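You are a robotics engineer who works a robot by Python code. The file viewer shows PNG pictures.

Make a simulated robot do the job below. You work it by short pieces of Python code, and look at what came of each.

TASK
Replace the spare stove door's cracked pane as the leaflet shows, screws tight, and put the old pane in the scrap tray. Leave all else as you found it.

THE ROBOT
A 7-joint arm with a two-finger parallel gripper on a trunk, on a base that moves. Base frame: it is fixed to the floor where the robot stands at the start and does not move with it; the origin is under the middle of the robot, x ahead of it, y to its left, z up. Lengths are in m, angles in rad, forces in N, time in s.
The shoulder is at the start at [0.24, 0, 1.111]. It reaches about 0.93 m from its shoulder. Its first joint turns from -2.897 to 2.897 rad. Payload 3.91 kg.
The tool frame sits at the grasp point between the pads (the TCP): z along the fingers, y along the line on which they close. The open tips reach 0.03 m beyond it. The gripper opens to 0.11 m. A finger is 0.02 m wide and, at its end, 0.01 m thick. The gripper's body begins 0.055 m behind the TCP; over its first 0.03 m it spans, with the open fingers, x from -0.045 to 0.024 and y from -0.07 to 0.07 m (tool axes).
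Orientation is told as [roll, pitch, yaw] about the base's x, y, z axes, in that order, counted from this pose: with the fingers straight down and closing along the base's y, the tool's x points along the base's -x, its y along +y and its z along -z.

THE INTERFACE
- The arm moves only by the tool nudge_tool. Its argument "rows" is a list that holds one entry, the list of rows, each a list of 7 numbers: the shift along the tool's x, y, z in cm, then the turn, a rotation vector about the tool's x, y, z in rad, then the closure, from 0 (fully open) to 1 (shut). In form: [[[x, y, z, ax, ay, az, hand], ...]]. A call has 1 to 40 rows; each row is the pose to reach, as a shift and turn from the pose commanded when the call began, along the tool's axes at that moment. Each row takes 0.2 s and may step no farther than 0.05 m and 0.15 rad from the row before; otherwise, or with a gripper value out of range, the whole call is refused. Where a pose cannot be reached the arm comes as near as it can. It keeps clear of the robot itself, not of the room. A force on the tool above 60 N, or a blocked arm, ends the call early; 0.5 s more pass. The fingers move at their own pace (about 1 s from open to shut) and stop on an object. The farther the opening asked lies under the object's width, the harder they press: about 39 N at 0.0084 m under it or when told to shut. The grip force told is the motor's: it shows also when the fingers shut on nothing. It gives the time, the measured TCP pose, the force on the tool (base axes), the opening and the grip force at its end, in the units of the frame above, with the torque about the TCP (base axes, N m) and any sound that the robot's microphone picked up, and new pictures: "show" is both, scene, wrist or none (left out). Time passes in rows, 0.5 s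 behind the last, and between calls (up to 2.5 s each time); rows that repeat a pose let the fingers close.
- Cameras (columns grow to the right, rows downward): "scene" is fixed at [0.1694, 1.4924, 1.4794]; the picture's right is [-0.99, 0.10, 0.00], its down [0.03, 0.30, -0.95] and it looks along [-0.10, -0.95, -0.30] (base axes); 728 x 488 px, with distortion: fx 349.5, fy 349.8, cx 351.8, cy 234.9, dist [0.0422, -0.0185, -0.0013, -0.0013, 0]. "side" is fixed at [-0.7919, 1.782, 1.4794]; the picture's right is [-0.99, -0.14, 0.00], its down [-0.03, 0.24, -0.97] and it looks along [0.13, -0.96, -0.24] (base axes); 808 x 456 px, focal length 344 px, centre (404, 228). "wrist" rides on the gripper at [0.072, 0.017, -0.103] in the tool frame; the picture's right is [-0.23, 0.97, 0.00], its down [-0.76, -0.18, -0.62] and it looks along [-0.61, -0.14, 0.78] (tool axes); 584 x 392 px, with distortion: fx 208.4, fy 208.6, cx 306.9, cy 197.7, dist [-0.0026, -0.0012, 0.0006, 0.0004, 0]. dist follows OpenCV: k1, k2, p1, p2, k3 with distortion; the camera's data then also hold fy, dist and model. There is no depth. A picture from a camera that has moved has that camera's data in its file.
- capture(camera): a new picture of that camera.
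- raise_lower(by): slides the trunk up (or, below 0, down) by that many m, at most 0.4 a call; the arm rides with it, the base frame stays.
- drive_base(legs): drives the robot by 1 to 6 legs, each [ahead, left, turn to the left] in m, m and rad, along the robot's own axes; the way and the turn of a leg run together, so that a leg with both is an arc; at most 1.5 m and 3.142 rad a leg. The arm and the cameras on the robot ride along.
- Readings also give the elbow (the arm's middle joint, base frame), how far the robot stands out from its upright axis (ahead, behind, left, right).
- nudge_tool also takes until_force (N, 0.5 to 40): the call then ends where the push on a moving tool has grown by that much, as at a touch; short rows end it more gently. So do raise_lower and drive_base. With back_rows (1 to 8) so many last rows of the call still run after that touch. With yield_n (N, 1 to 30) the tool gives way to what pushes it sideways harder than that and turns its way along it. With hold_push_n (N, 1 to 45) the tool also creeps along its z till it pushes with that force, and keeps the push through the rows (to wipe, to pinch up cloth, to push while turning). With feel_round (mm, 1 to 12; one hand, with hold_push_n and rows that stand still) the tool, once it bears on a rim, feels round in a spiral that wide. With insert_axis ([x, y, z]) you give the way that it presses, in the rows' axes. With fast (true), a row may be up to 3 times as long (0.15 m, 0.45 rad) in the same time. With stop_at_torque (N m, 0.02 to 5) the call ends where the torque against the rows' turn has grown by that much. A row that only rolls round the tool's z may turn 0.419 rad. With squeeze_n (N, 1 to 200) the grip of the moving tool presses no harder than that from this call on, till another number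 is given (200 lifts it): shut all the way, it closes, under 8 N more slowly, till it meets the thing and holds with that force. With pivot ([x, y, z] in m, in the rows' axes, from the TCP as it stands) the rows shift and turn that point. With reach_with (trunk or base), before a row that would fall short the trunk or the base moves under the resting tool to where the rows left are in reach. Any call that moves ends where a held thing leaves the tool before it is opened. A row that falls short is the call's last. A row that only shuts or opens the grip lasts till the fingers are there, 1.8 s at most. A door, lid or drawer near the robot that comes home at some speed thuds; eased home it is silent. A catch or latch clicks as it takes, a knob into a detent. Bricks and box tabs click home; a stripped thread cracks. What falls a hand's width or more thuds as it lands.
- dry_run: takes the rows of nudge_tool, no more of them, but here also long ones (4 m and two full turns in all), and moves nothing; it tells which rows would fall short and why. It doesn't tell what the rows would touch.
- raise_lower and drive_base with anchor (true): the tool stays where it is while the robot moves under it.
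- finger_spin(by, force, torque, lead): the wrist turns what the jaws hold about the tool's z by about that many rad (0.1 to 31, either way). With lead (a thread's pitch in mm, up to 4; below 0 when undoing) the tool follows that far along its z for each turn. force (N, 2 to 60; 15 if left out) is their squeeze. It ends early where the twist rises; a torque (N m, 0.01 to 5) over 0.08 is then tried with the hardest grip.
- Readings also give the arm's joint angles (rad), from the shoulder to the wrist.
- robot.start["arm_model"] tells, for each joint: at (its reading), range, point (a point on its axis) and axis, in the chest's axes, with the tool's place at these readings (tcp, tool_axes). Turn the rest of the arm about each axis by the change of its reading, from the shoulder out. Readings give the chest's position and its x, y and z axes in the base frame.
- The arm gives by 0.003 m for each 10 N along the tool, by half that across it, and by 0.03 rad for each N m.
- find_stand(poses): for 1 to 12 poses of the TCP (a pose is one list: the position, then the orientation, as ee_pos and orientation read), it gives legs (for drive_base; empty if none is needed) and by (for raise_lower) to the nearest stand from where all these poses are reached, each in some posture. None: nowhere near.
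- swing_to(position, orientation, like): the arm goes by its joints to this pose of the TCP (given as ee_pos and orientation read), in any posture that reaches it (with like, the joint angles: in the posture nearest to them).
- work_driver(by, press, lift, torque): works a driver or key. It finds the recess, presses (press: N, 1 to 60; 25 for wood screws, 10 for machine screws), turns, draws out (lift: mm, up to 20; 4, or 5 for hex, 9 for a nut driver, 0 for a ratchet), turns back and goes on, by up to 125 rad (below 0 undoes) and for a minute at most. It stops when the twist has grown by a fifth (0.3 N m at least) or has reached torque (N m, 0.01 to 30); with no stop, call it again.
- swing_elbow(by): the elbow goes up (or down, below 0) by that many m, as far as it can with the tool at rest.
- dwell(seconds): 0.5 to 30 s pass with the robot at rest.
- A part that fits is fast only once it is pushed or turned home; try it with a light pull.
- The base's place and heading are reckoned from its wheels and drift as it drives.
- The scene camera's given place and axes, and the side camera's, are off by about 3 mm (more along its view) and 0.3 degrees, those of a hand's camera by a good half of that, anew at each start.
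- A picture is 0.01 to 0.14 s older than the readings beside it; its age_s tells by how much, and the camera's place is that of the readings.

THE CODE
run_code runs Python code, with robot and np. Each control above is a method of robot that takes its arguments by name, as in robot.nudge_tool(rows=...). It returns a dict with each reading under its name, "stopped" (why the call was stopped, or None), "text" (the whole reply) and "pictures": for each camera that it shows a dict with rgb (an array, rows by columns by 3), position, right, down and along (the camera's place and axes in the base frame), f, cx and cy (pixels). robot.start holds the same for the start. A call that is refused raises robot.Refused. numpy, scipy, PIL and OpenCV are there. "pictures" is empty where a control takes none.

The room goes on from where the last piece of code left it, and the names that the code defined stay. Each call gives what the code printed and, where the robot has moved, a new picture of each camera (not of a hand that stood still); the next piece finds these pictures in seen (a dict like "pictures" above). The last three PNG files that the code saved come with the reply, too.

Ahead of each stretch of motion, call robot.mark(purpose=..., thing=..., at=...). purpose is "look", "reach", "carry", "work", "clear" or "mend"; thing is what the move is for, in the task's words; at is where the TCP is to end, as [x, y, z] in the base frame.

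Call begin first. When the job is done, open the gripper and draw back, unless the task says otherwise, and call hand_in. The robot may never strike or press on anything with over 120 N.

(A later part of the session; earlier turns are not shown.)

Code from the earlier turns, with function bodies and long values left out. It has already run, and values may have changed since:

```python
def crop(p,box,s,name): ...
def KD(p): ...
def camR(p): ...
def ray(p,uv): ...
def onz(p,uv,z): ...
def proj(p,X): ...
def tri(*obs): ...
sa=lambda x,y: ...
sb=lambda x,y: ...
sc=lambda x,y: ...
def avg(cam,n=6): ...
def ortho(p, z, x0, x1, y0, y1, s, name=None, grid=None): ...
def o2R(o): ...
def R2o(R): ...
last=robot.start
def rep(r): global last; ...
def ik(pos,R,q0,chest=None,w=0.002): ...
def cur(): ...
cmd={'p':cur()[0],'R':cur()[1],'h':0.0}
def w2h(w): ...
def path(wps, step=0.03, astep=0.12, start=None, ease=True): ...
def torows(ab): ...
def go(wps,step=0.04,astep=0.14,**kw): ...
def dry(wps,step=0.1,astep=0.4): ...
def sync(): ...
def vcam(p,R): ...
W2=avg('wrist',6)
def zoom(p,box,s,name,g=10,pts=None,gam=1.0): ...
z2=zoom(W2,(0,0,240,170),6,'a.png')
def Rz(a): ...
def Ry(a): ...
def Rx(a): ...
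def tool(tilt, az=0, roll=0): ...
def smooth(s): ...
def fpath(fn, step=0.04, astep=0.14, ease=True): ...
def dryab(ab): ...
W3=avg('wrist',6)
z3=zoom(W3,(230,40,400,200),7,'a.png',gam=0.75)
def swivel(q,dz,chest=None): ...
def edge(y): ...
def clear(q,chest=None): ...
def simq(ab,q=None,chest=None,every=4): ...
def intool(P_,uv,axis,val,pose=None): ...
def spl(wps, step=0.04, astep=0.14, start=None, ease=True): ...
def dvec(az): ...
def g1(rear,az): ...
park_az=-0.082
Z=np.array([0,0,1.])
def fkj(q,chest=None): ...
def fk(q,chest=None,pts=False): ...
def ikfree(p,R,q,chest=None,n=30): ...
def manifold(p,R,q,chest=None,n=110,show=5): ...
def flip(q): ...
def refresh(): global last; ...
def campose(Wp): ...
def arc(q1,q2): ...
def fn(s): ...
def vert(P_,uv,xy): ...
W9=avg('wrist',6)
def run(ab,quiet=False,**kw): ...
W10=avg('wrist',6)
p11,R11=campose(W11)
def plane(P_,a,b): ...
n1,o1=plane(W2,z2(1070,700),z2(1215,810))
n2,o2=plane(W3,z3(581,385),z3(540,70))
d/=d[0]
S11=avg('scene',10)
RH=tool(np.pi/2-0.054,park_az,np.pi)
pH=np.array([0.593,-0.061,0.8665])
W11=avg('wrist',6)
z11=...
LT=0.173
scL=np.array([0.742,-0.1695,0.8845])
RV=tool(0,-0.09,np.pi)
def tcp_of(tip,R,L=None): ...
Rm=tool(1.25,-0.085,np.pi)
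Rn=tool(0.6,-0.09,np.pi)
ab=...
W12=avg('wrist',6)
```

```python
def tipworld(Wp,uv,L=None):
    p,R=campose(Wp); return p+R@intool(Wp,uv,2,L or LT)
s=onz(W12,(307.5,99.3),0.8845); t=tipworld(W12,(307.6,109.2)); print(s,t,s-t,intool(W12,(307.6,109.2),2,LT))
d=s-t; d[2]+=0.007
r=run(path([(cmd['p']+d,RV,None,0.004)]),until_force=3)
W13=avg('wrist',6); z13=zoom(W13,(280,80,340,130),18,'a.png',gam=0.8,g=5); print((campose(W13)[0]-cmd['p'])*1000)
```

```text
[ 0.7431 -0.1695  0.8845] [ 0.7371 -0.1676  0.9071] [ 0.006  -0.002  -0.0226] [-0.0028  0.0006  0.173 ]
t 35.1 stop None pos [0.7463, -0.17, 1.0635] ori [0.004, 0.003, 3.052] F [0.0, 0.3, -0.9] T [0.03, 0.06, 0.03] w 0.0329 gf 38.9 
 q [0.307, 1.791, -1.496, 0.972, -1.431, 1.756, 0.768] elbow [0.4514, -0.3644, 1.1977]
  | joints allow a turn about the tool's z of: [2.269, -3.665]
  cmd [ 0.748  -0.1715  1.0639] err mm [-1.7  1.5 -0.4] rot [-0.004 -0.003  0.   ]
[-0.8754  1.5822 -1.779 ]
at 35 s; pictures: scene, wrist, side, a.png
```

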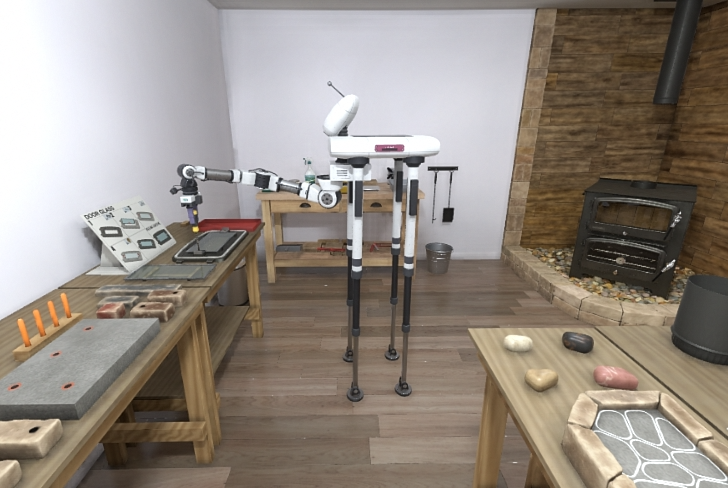

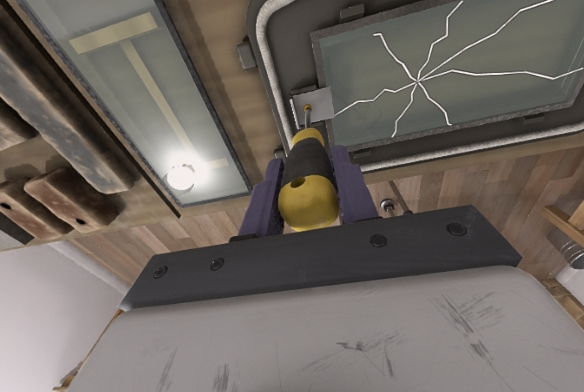

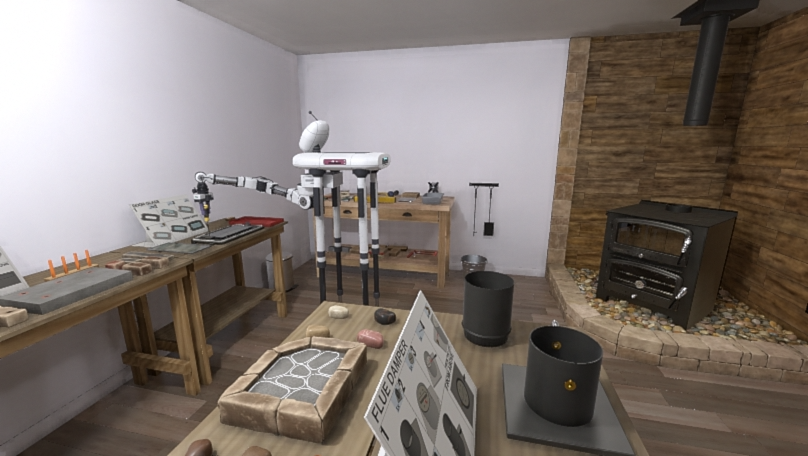

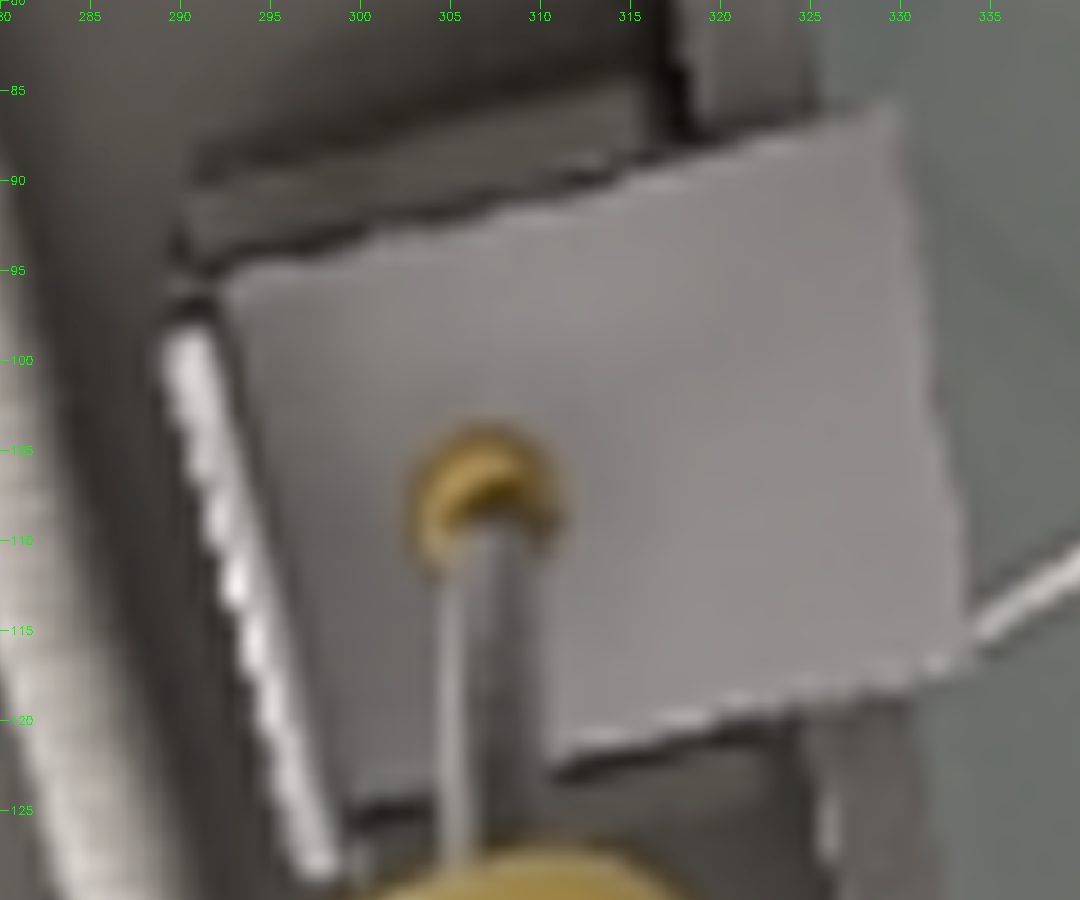

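```python
robot.mark(purpose='work',thing='left screw',at=cmd['p'].tolist())
r=rep(robot.work_driver(by=-31.4,press=10,lift=4)); sync()
W14=avg('wrist',6); z14=zoom(W14,(270,70,350,140),14,'a.png',gam=0.8,g=5); print(campose(W14)[0],tipworld(W14,(307.6,109.2)))
```

```text
t 94.7 stop None pos [0.7446, -0.1698, 1.0685] ori [0.003, 0.012, -0.231] F [-0.2, 0.1, -0.9] T [0.0, -0.01, -0.01] w 0.0328 gf 38.9 
 q [0.304, 1.794, -1.484, 0.962, -1.424, 1.775, -2.236] elbow [0.4514, -0.3608, 1.1969]
  | turned: -16.04
[ 0.7438 -0.1694  1.0693] [ 0.7448 -0.1689  0.8963]
at 95 s; pictures: scene, wrist, side, a.png
```

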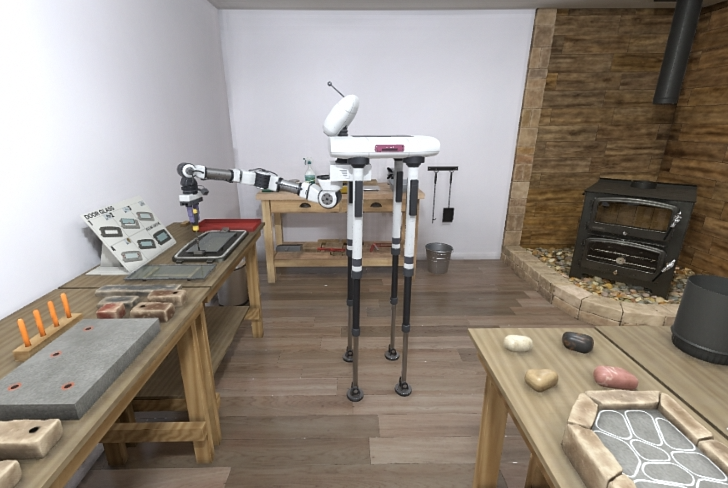

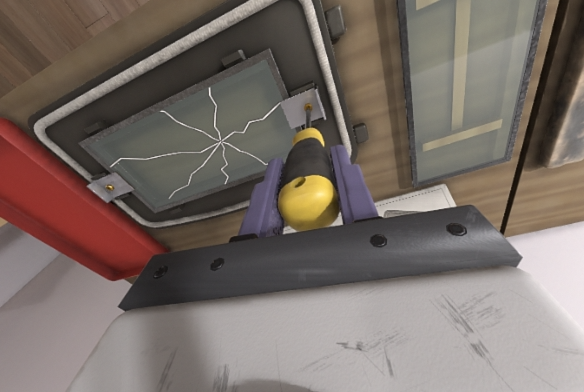

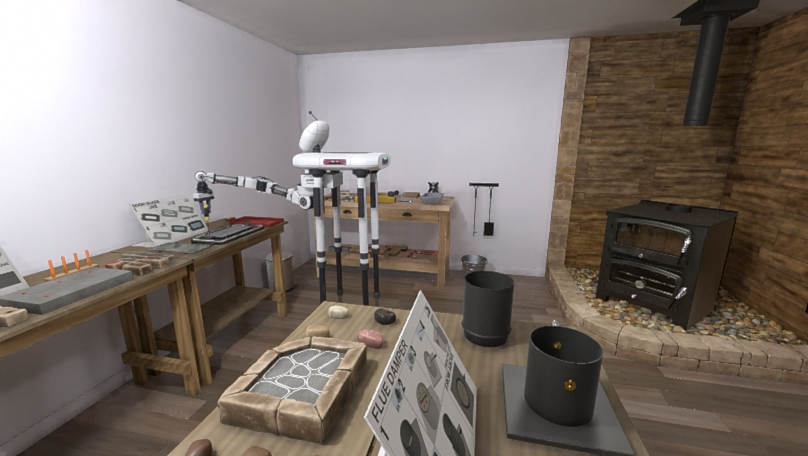

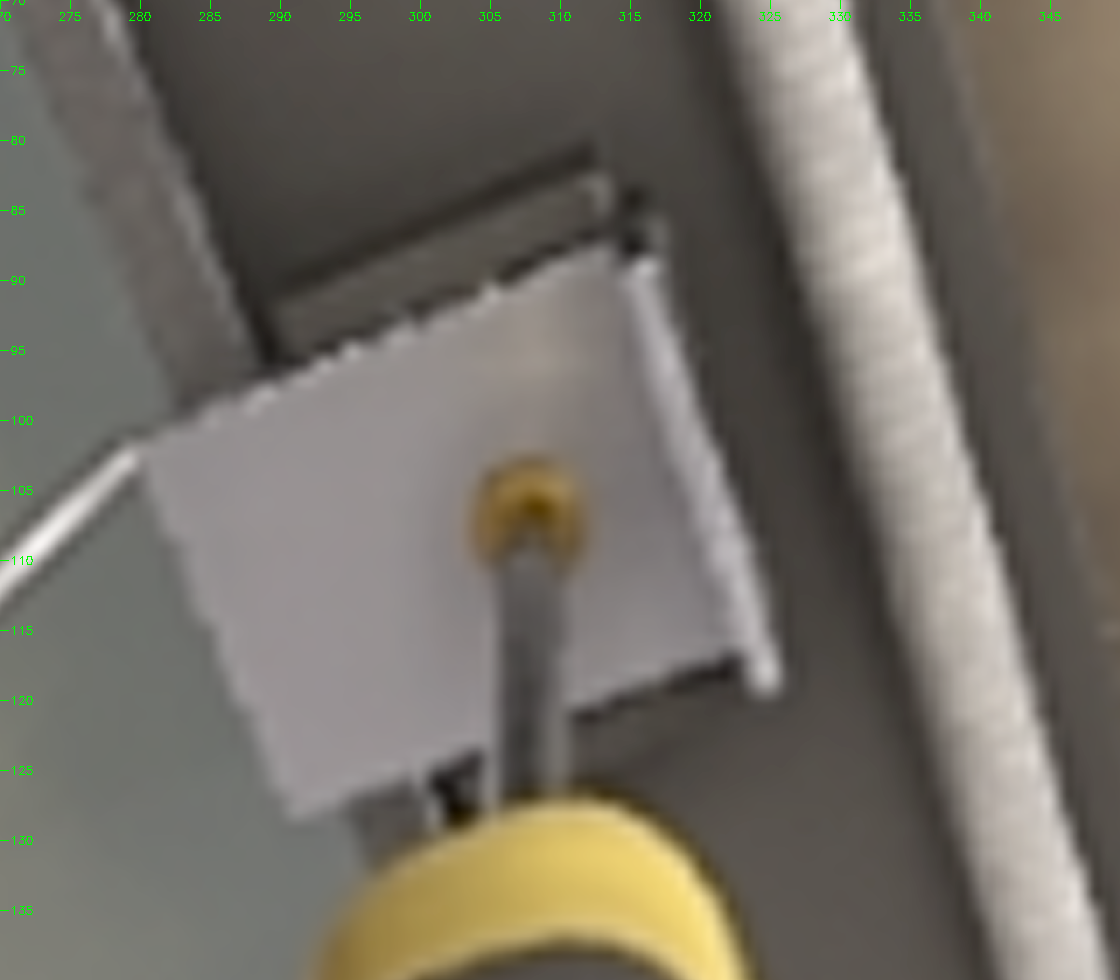

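```python
import datetime; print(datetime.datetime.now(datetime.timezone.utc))
def state(tag=''):
    Wp=avg('wrist',4); p1,R1=campose(Wp); p2,R2=cur(); p3,R3=fk(last['joint angles'])
    print(tag,'tips',p1+R1[:,2]*LT,p2+R2[:,2]*LT,p3+R3[:,2]*LT); return Wp
state('before')
r=rep(robot.work_driver(by=-31.4,press=10,lift=4)); sync()
W15=state('after'); z15=zoom(W15,(270,70,350,140),14,'a.png',gam=0.8,g=5)
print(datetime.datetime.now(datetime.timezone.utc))
```

```text
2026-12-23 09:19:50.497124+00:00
before tips [ 0.742  -0.1689  0.8963] [ 0.7427 -0.1688  0.8955] [ 0.7419 -0.1693  0.8963]
t 143.2 stop it comes no further out pos [0.745, -0.1709, 1.0697] ori [0.002, 0.013, -0.577] F [-0.2, 0.5, -0.3] T [0.0, 0.01, -0.03] w 0.0328 gf 39.1 
 q [0.309, 1.808, -1.504, 0.963, -1.396, 1.761, -1.89] elbow [0.4494, -0.3622, 1.2025]
  | turned: -15.952
  | stopped: it comes no further out
after tips [ 0.7416 -0.1664  0.898 ] [ 0.7433 -0.1694  0.8967] [ 0.7422 -0.1685  0.8983]
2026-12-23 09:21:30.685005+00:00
at 143 s; pictures: scene, wrist, side, a.png
```

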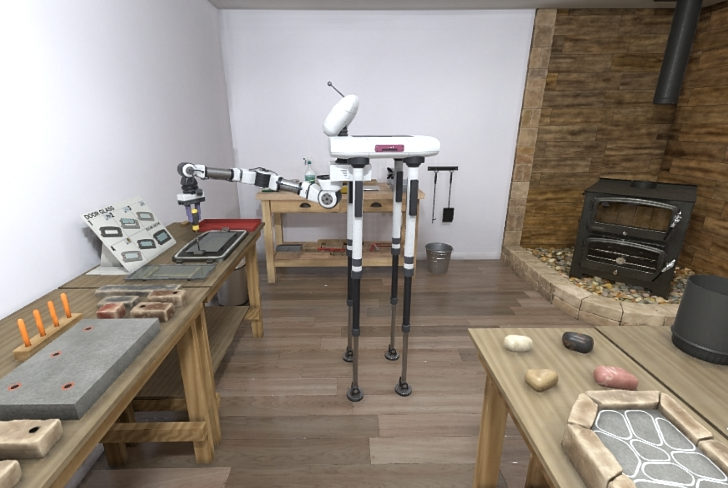

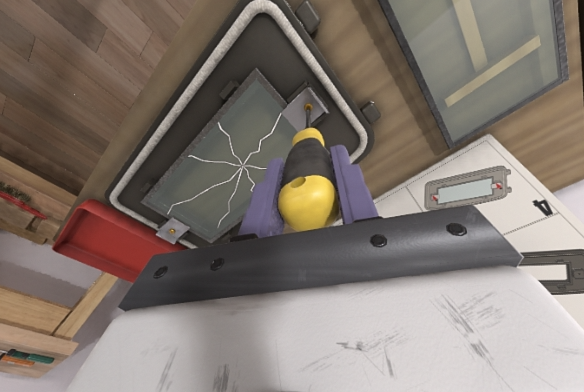

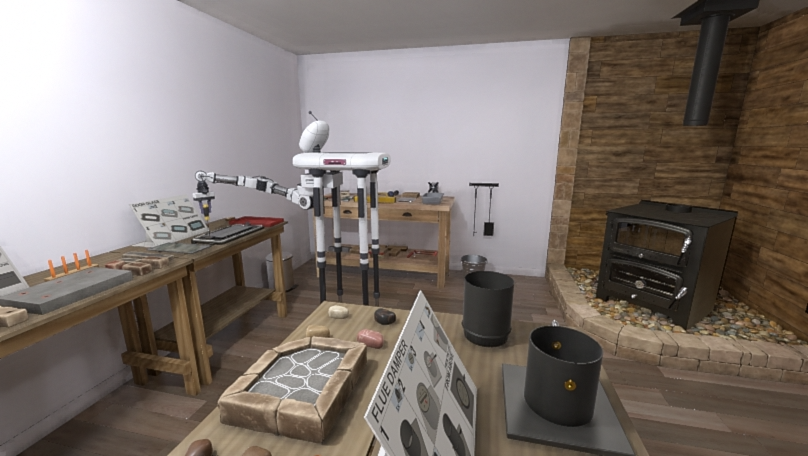

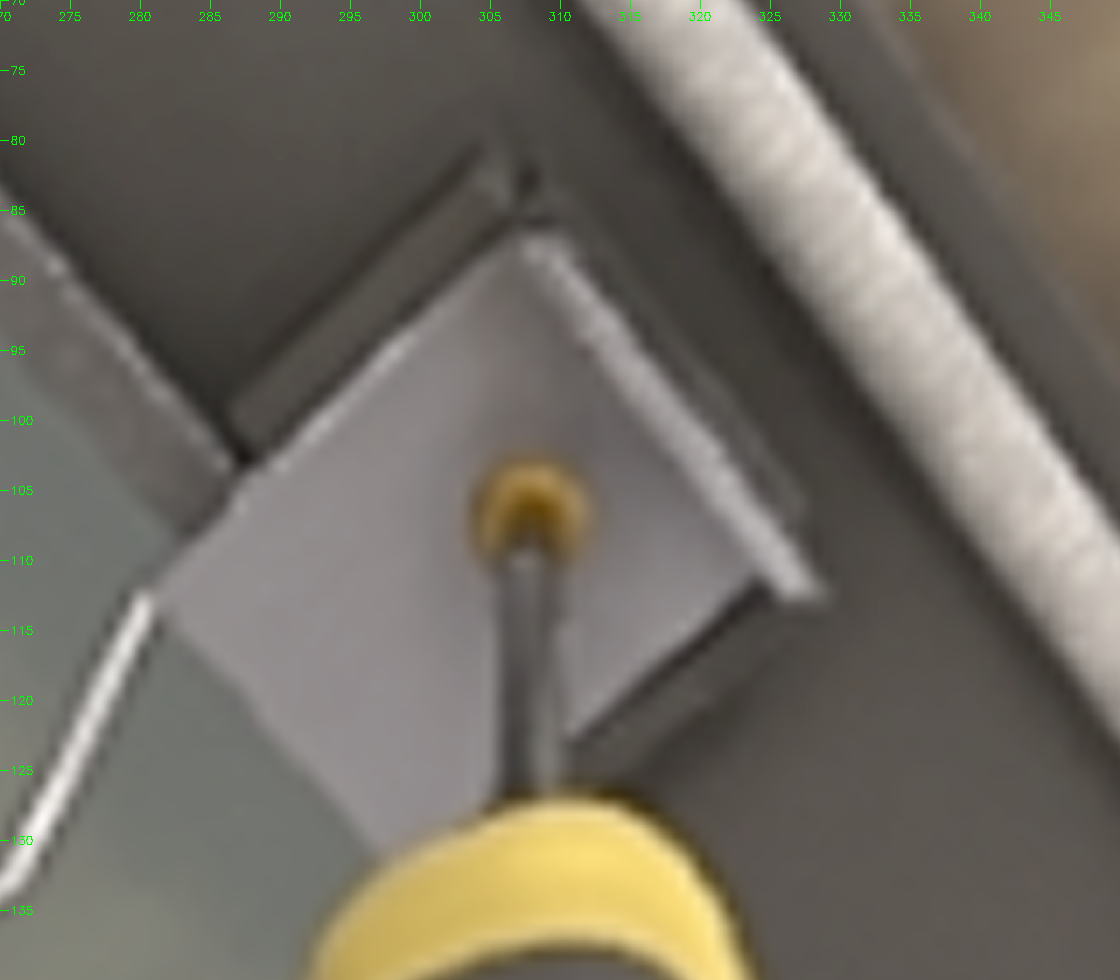

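```python
za=zoom(W2,(365,100,400,135),24,'a.png',g=5)
zb=zoom(W10,(298,0,333,30),24,'b.png',g=5)
z14r=zoom(W14,(70,150,150,220),14,'c.png',gam=0.8,g=5)
```

```text
at 143 s; pictures: a.png, b.png, c.png
```

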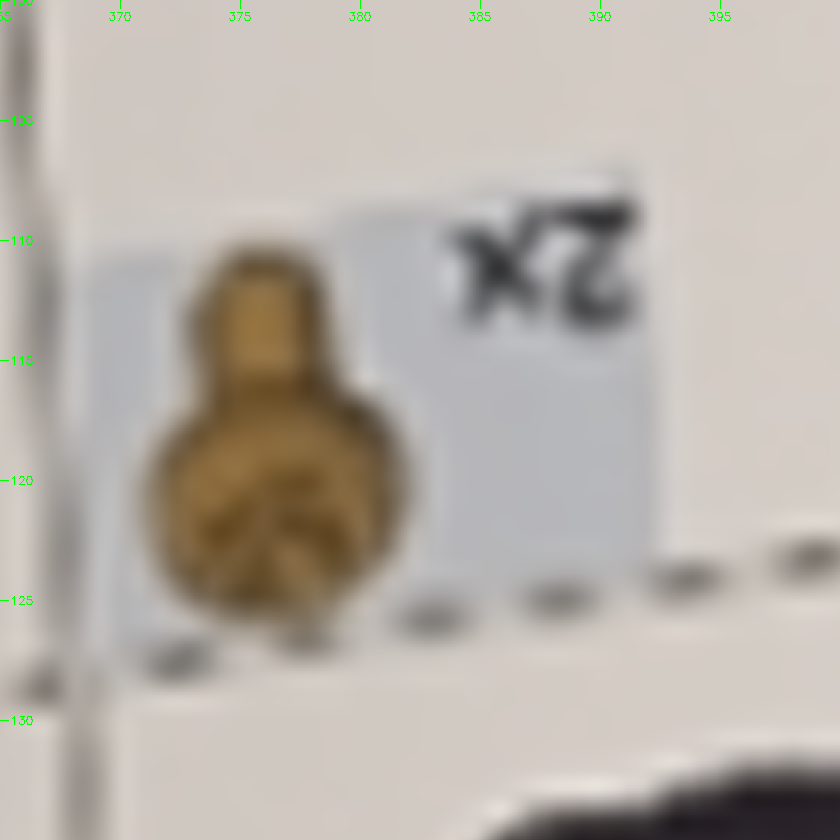

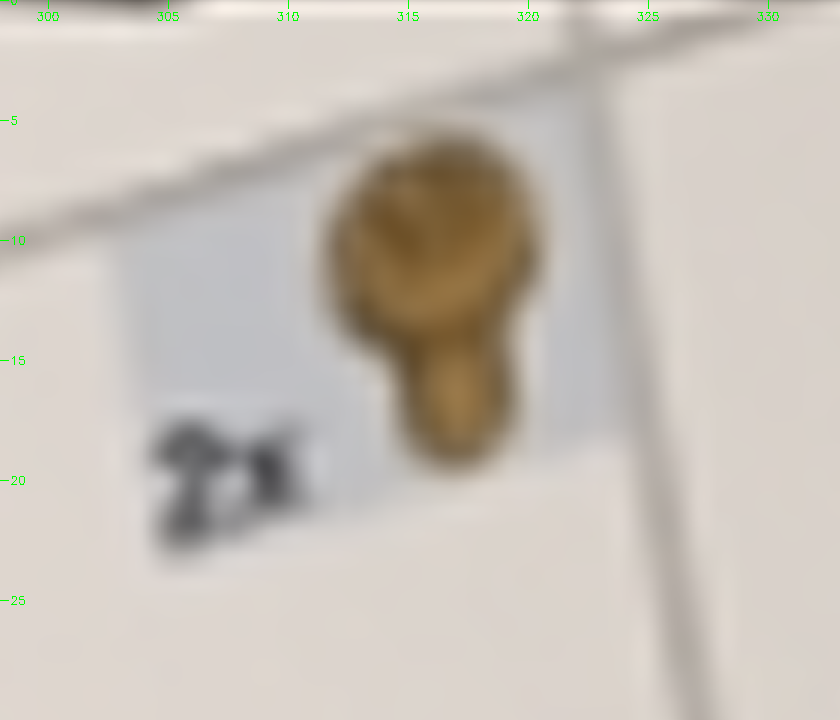

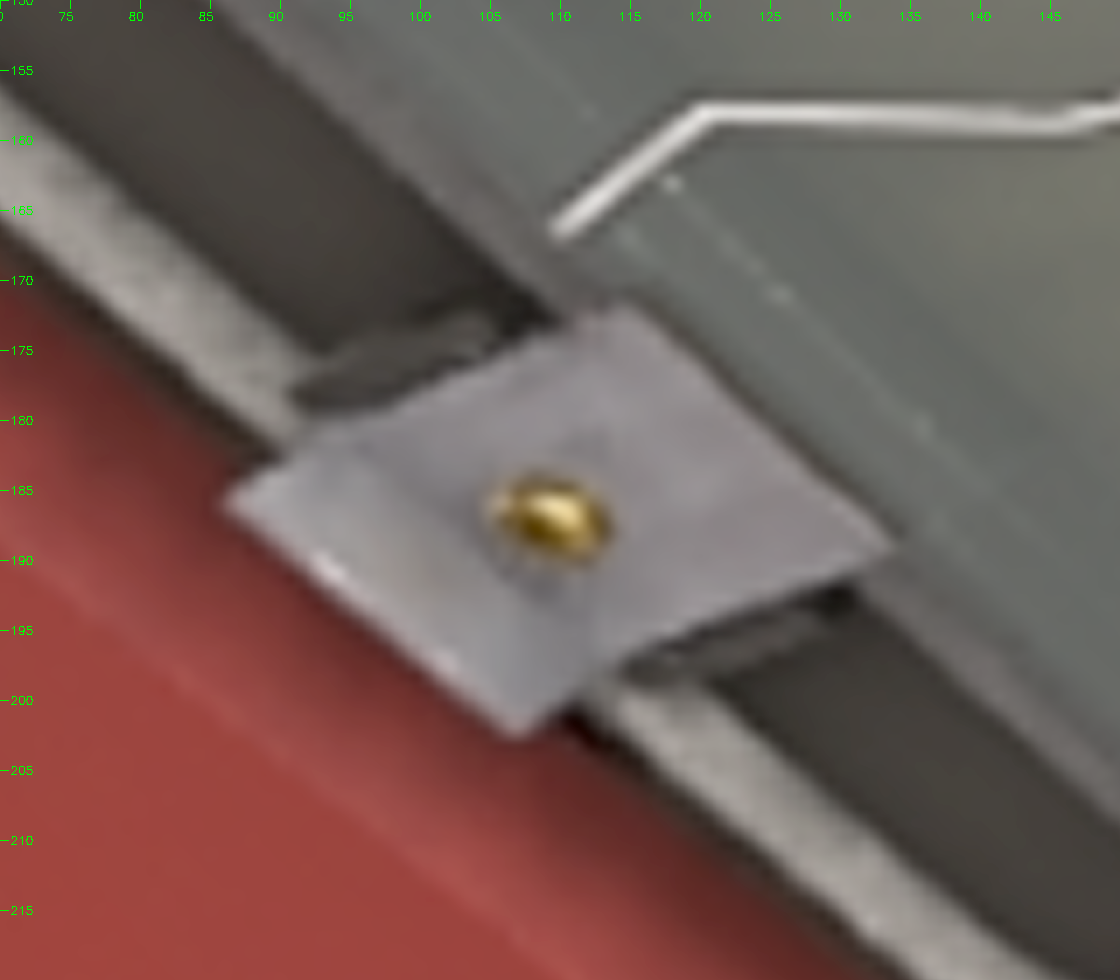

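```python
scR=onz(W14,z14r(548,520),0.883); print(scR); scR[2]=0.8845
scL=np.array([0.7425,-0.1690,0.8845])
RV2=tool(0,-0.25,0)
p0=cmd['p'].copy()
ab=spl([(p0+0.02*Z,None,None),(tcp_of(scR+0.035*Z+np.array([0,0.05,0]),RV2),RV2,None),(tcp_of(scR+0.022*Z,RV2),RV2,None)])
dryab(ab); simq(ab)
robot.mark(purpose='carry',thing='screwdriver to the right screw',at=ab[-1][0].tolist())
r=run(ab)
W16=state(); z16=zoom(W16,(270,70,350,140),14,'a.png',gam=0.8,g=5,pts=[scR])
u,v=proj(W16,scL)[0]; zoom(W16,(int(u)-40,int(v)-35,int(u)+40,int(v)+35),14,'b.png',gam=0.8,g=5,pts=[scL])
```

```text
[ 0.7108 -0.5295  0.883 ]
11 rows: every row is in reach
0 [ 0.29  1.83 -1.5   0.92 -1.39  1.79 -1.91] 0.0 elbow [ 0.447 -0.358  1.212] clr 0.3
4 [ 0.63  1.83 -1.44  1.13 -1.39  1.8  -2.22] 0.0 elbow [ 0.405 -0.467  1.212] clr 0.309
8 [ 0.83  1.81 -1.43  1.05 -1.42  1.81 -2.64] 0.0 elbow [ 0.364 -0.524  1.208] clr 0.314
10 [ 0.86  1.8  -1.45  0.95 -1.45  1.79 -2.78] 0.0 elbow [ 0.359 -0.532  1.201] clr 0.306
min clr 0.3
t 145.8 stop None pos [0.7132, -0.529, 1.0797] ori [-0.003, -0.001, -0.254] F [0.2, 0.0, -1.3] T [-0.01, -0.02, 0.02] w 0.0328 gf 39.5 
 q [0.85, 1.799, -1.459, 0.937, -1.452, 1.796, -2.784] elbow [0.3587, -0.5319, 1.2005]
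  | joints allow a turn about the tool's z of: [5.76, -0.175]
  cmd [ 0.7108 -0.5295  1.0795] err mm [2.4 0.5 0.2] rot [-0.003 -0.    -0.004]
 tips [ 0.7122 -0.5293  0.9079] [ 0.7132 -0.5295  0.9067] [ 0.7117 -0.5293  0.9076]
at 146 s; pictures: scene, wrist, side, a.png, b.png
```

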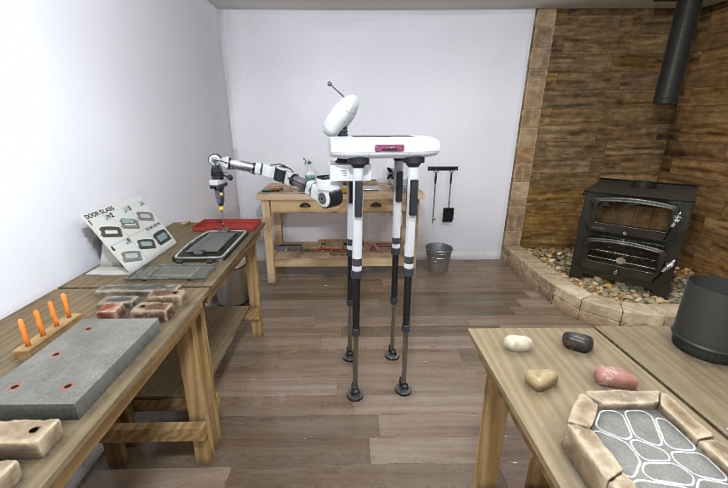

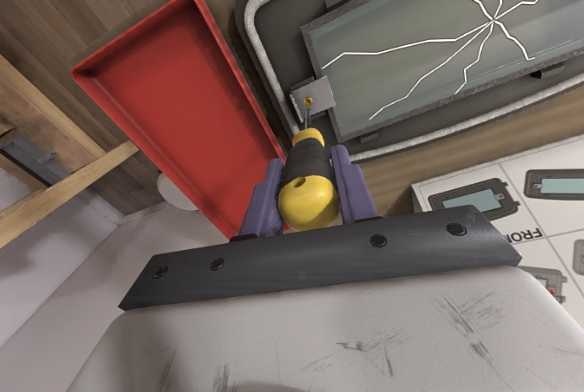

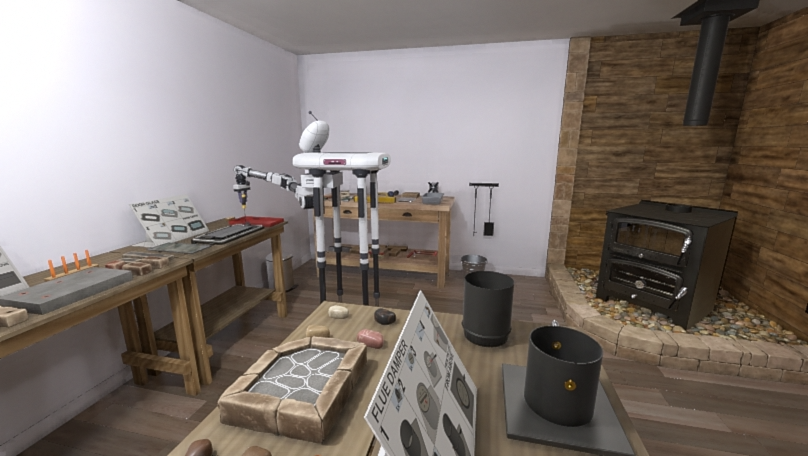

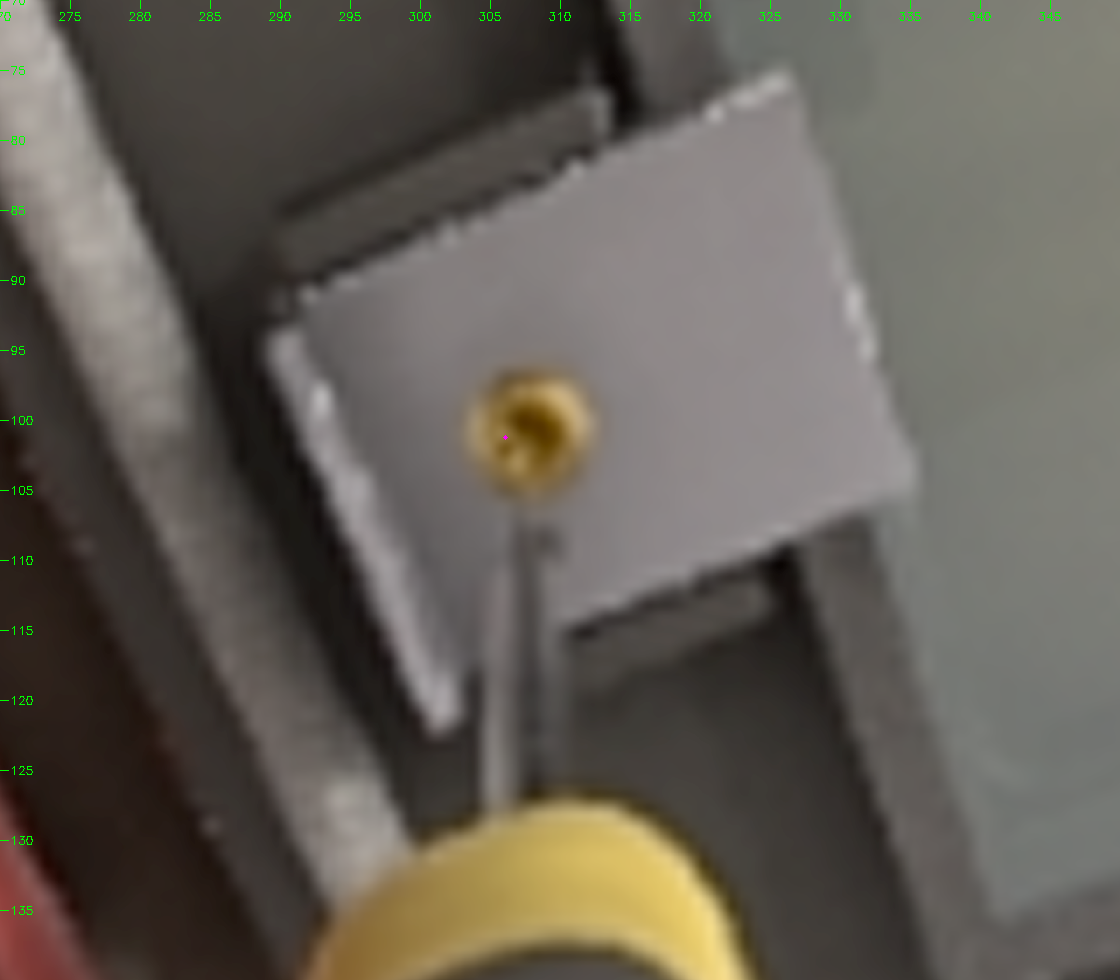

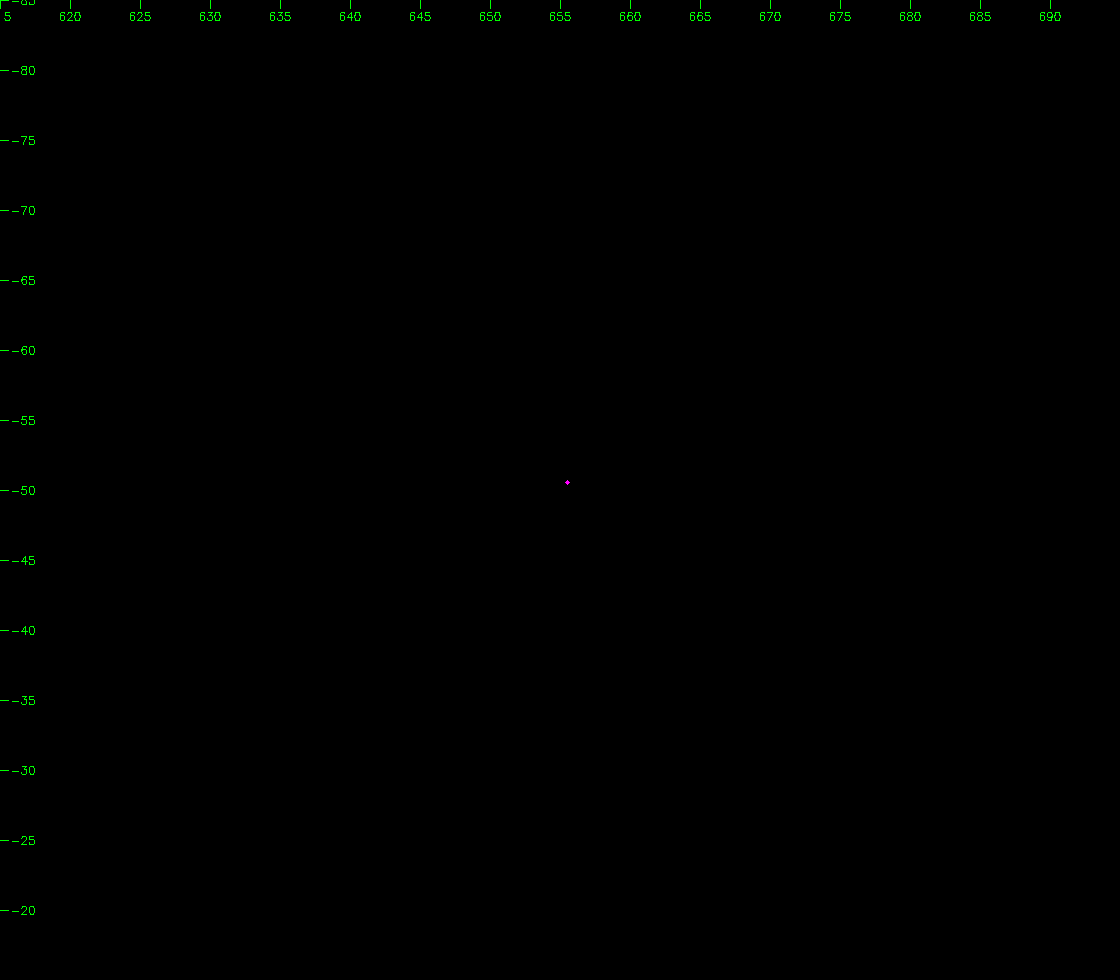

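```python
tipxy=intool(W14,(307.8,107.2),2,0.182); print(tipxy)
s=onz(W16,(307.9,101.0),0.8845); p_,R_=campose(W16); t=p_+R_@np.array([tipxy[0],tipxy[1],LT]); print(s,t)
scR=s.copy(); d=s-t; d[2]+=0.0075
r=run(path([(cmd['p']+d,RV2,None,0.008)]))
W17=state(); zoom(W17,(280,80,340,130),14,'b.png',gam=0.8,g=5)
def brass(Wp,c,rad=9):
    x0,y0=int(c[0])-rad,int(c[1])-rad; a=Wp['rgb'][y0:y0+2*rad+1,x0:x0+2*rad+1].astype(float)
    m=(a[...,0]-a[...,2])/(a[...,0]+10)>0.3; ys,xs=np.nonzero(m); return (xs.min()+xs.max())/2+x0, ys.min()+y0+4.0
b=brass(W17,(308,107)); print(b)
if abs(b[0]-307.8)<1.3 and abs(b[1]-107.7)<1.4:
    robot.mark(purpose='work',thing='right screw',at=cmd['p'].tolist())
    r=rep(robot.work_driver(by=-60,press=10,lift=4)); sync()
    W18=state('after'); zoom(W18,(270,70,350,140),14,'a.png',gam=0.8,g=5)
```

```text
[-0.0028  0.0009  0.182 ]
[ 0.7117 -0.5272  0.8845] [ 0.7152 -0.5292  0.9079]
t 146.8 stop None pos [0.7061, -0.5268, 1.0646] ori [-0.003, -0.001, -0.255] F [-0.1, 0.6, -0.5] T [0.01, -0.02, -0.03] w 0.0328 gf 39.3 
 q [0.887, 1.778, -1.461, 1.011, -1.454, 1.773, -2.747] elbow [0.3518, -0.5422, 1.1941]
  | joints allow a turn about the tool's z of: [5.76, -0.175]
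  cmd [ 0.7073 -0.5276  1.0636] err mm [-1.2  0.8  1. ] rot [-0.003 -0.    -0.005]
 tips [ 0.7063 -0.5269  0.8901] [ 0.7061 -0.5273  0.8916] [ 0.7057 -0.528   0.8924]
(np.float64(308.5), np.float64(109.0))
t 207.0 stop None pos [0.7112, -0.5275, 1.0679] ori [-0.001, 0.009, -0.913] F [-0.4, 0.5, -0.7] T [-0.02, -0.02, 0.01] w 0.0328 gf 38.5 
 q [0.864, 1.803, -1.503, 0.962, -1.407, 1.765, -2.115] elbow [0.3546, -0.5344, 1.1994]
  | turned: -15.341
after tips [ 0.7076 -0.5264  0.8961] [ 0.7101 -0.5264  0.8949] [ 0.7083 -0.5257  0.8958]
at 207 s; pictures: scene, wrist, side, b.png, a.png
```

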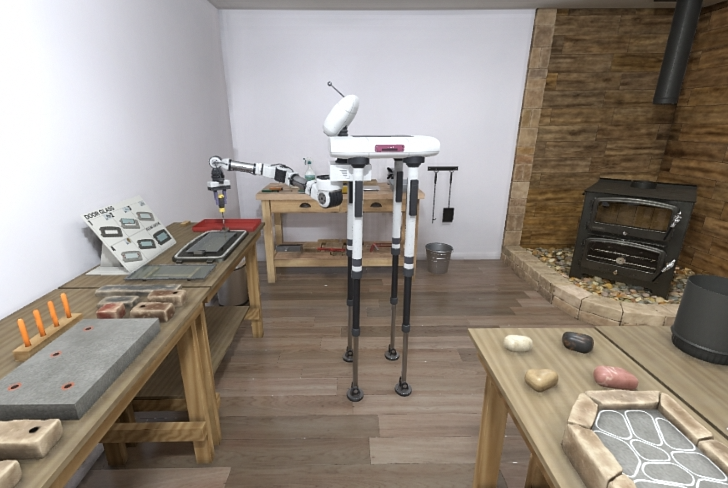

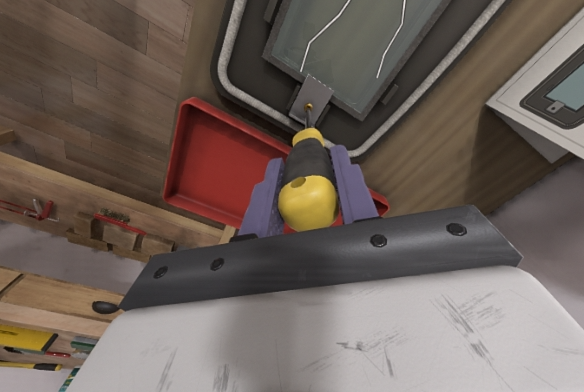

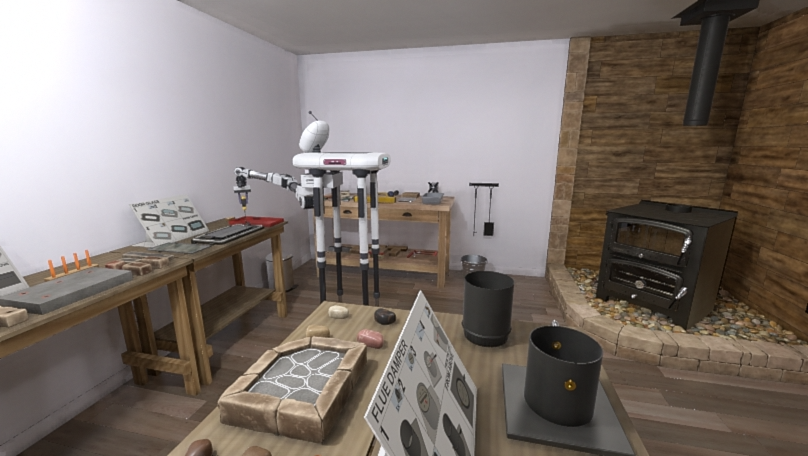

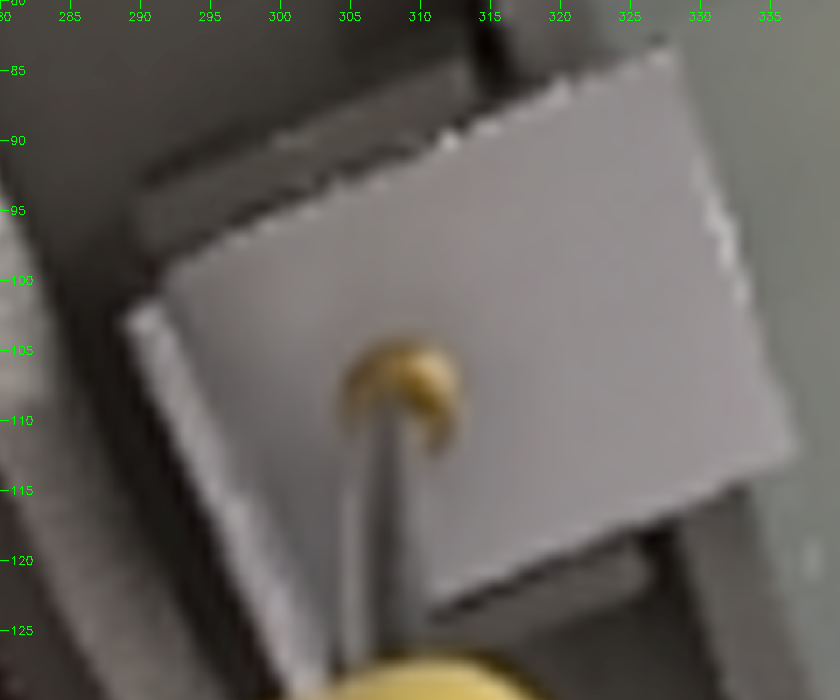

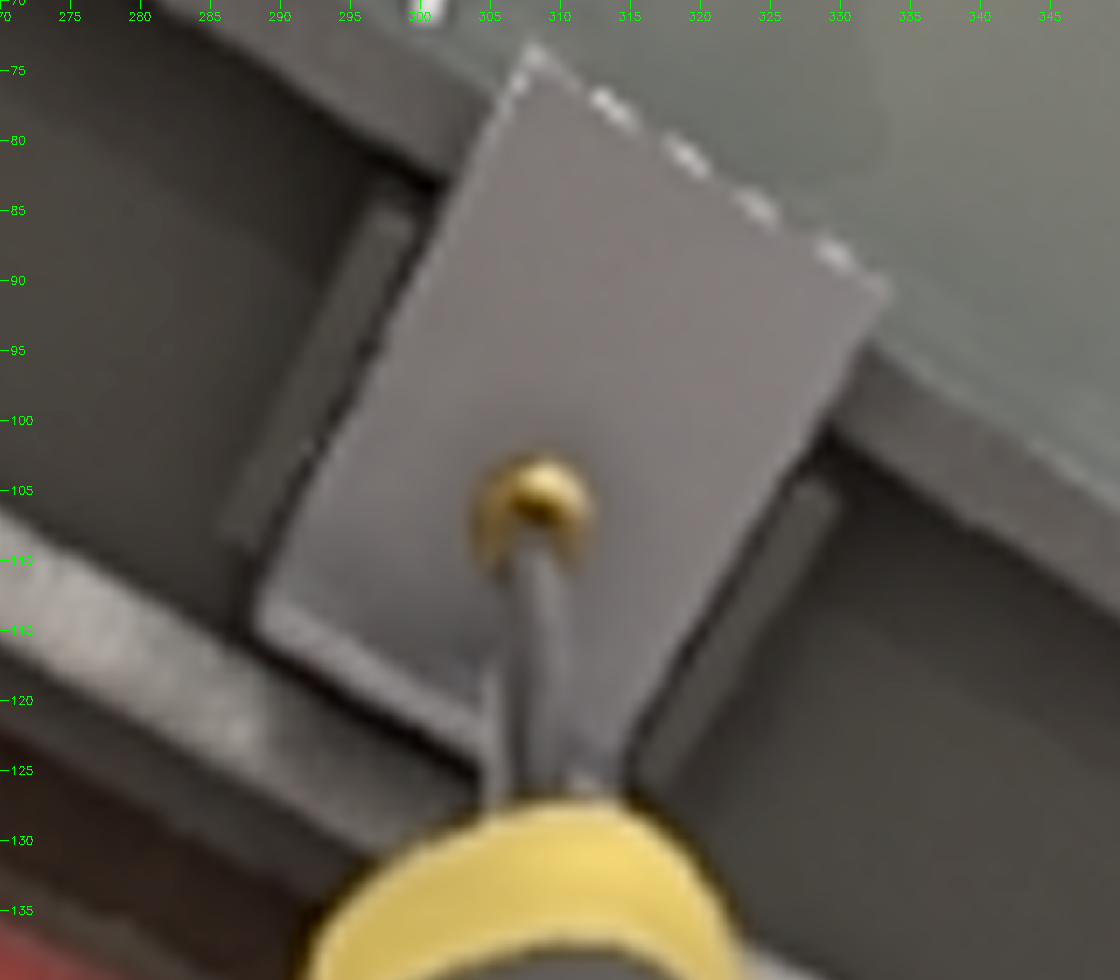

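```python
r=rep(robot.work_driver(by=-45,press=10,lift=4)); sync()
W19=state('after'); zoom(W19,(270,70,350,140),14,'a.png',gam=0.8,g=5)
```

```text
t 254.8 stop None pos [0.7105, -0.527, 1.0701] ori [0.0, 0.012, -1.263] F [0.0, -0.2, 0.2] T [-0.02, 0.01, -0.03] w 0.0327 gf 38.7 
 q [0.866, 1.813, -1.513, 0.958, -1.393, 1.758, -1.77] elbow [0.3573, -0.5318, 1.203]
  | turned: -15.935
after tips [ 0.7104 -0.5259  0.8973] [ 0.7099 -0.525   0.8971] [ 0.7093 -0.5271  0.8988]
at 255 s; pictures: scene, wrist, side, a.png
```

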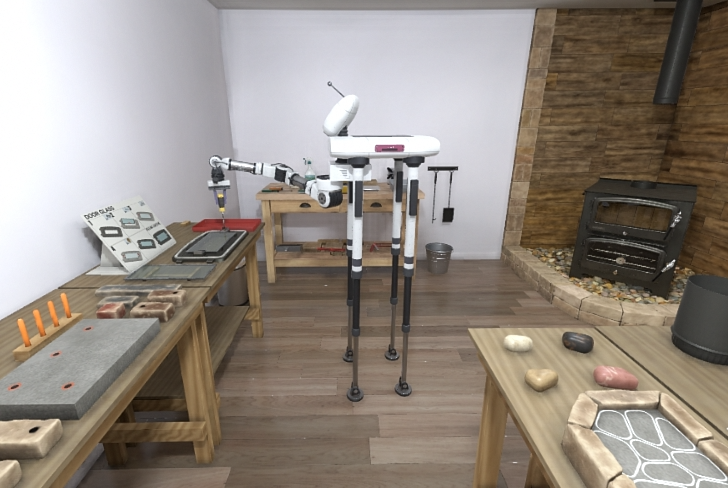

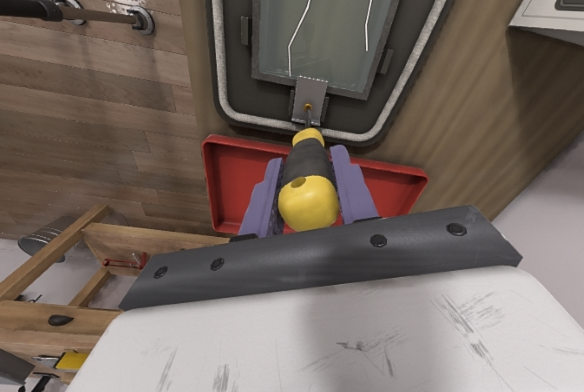

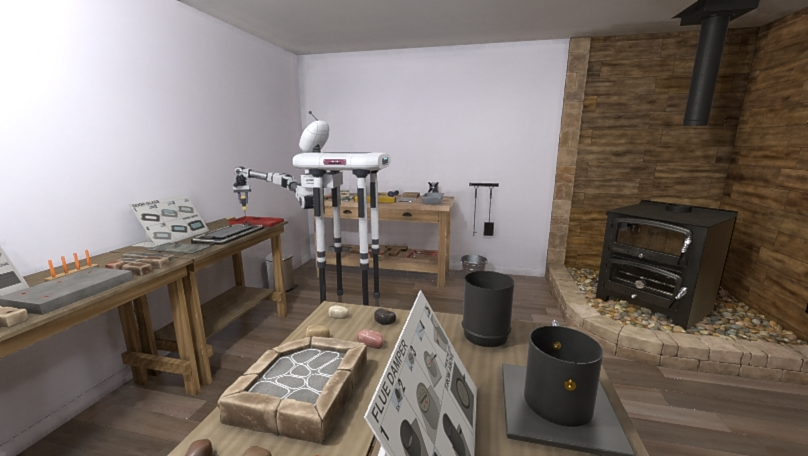

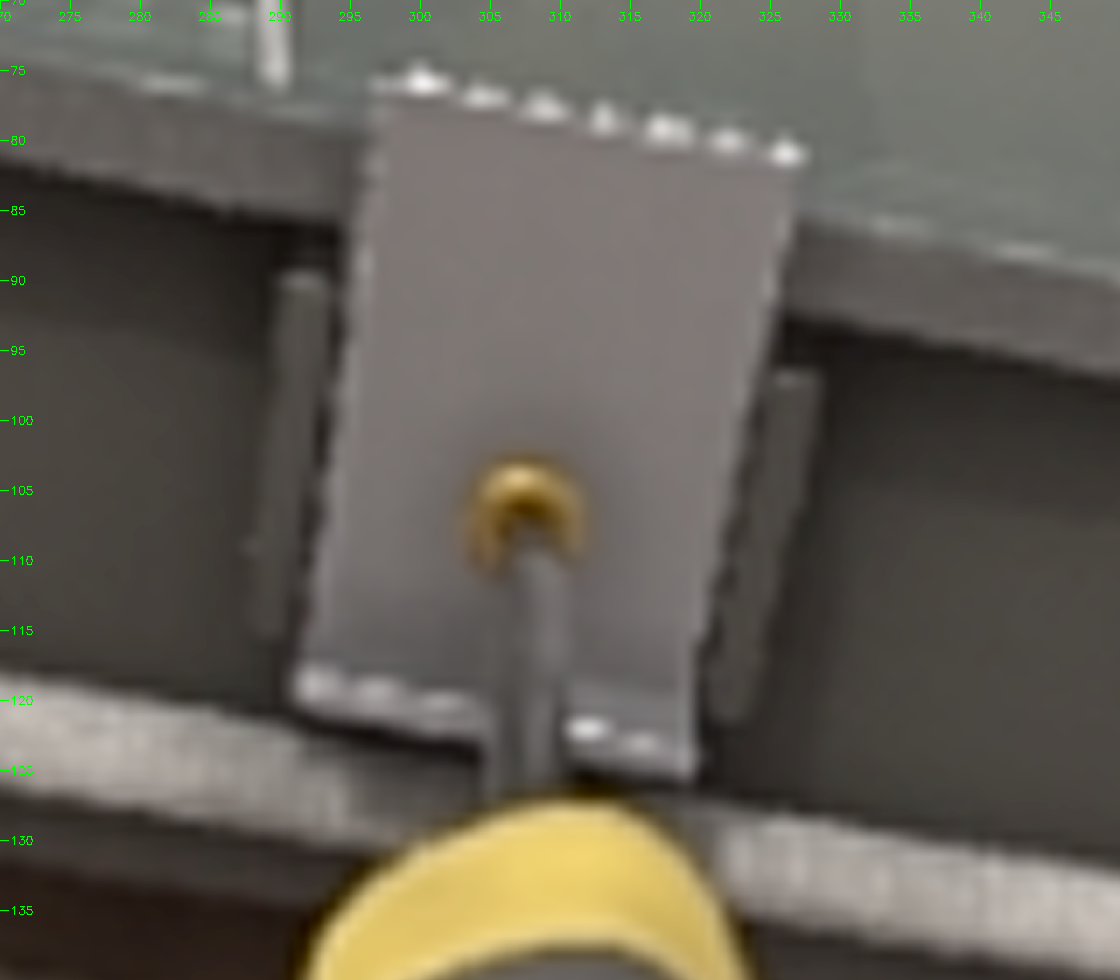

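```python
r=rep(robot.work_driver(by=-30,press=10,lift=4)); sync()
W20=state('after'); zoom(W20,(270,70,350,140),14,'a.png',gam=0.8,g=5)
```

```text
t 273.9 stop it comes no further out pos [0.7101, -0.5269, 1.0705] ori [0.004, 0.011, -1.402] F [0.4, 0.4, -1.8] T [0.0, 0.03, 0.01] w 0.0327 gf 39.0 
 q [0.874, 1.815, -1.515, 0.974, -1.388, 1.751, -1.623] elbow [0.352, -0.5359, 1.2042]
  | turned: -6.37
  | stopped: it comes no further out
after tips [ 0.7083 -0.5253  0.8969] [ 0.7105 -0.5249  0.8975] [ 0.7088 -0.5261  0.8984]
at 274 s; pictures: scene, wrist, side, a.png
```

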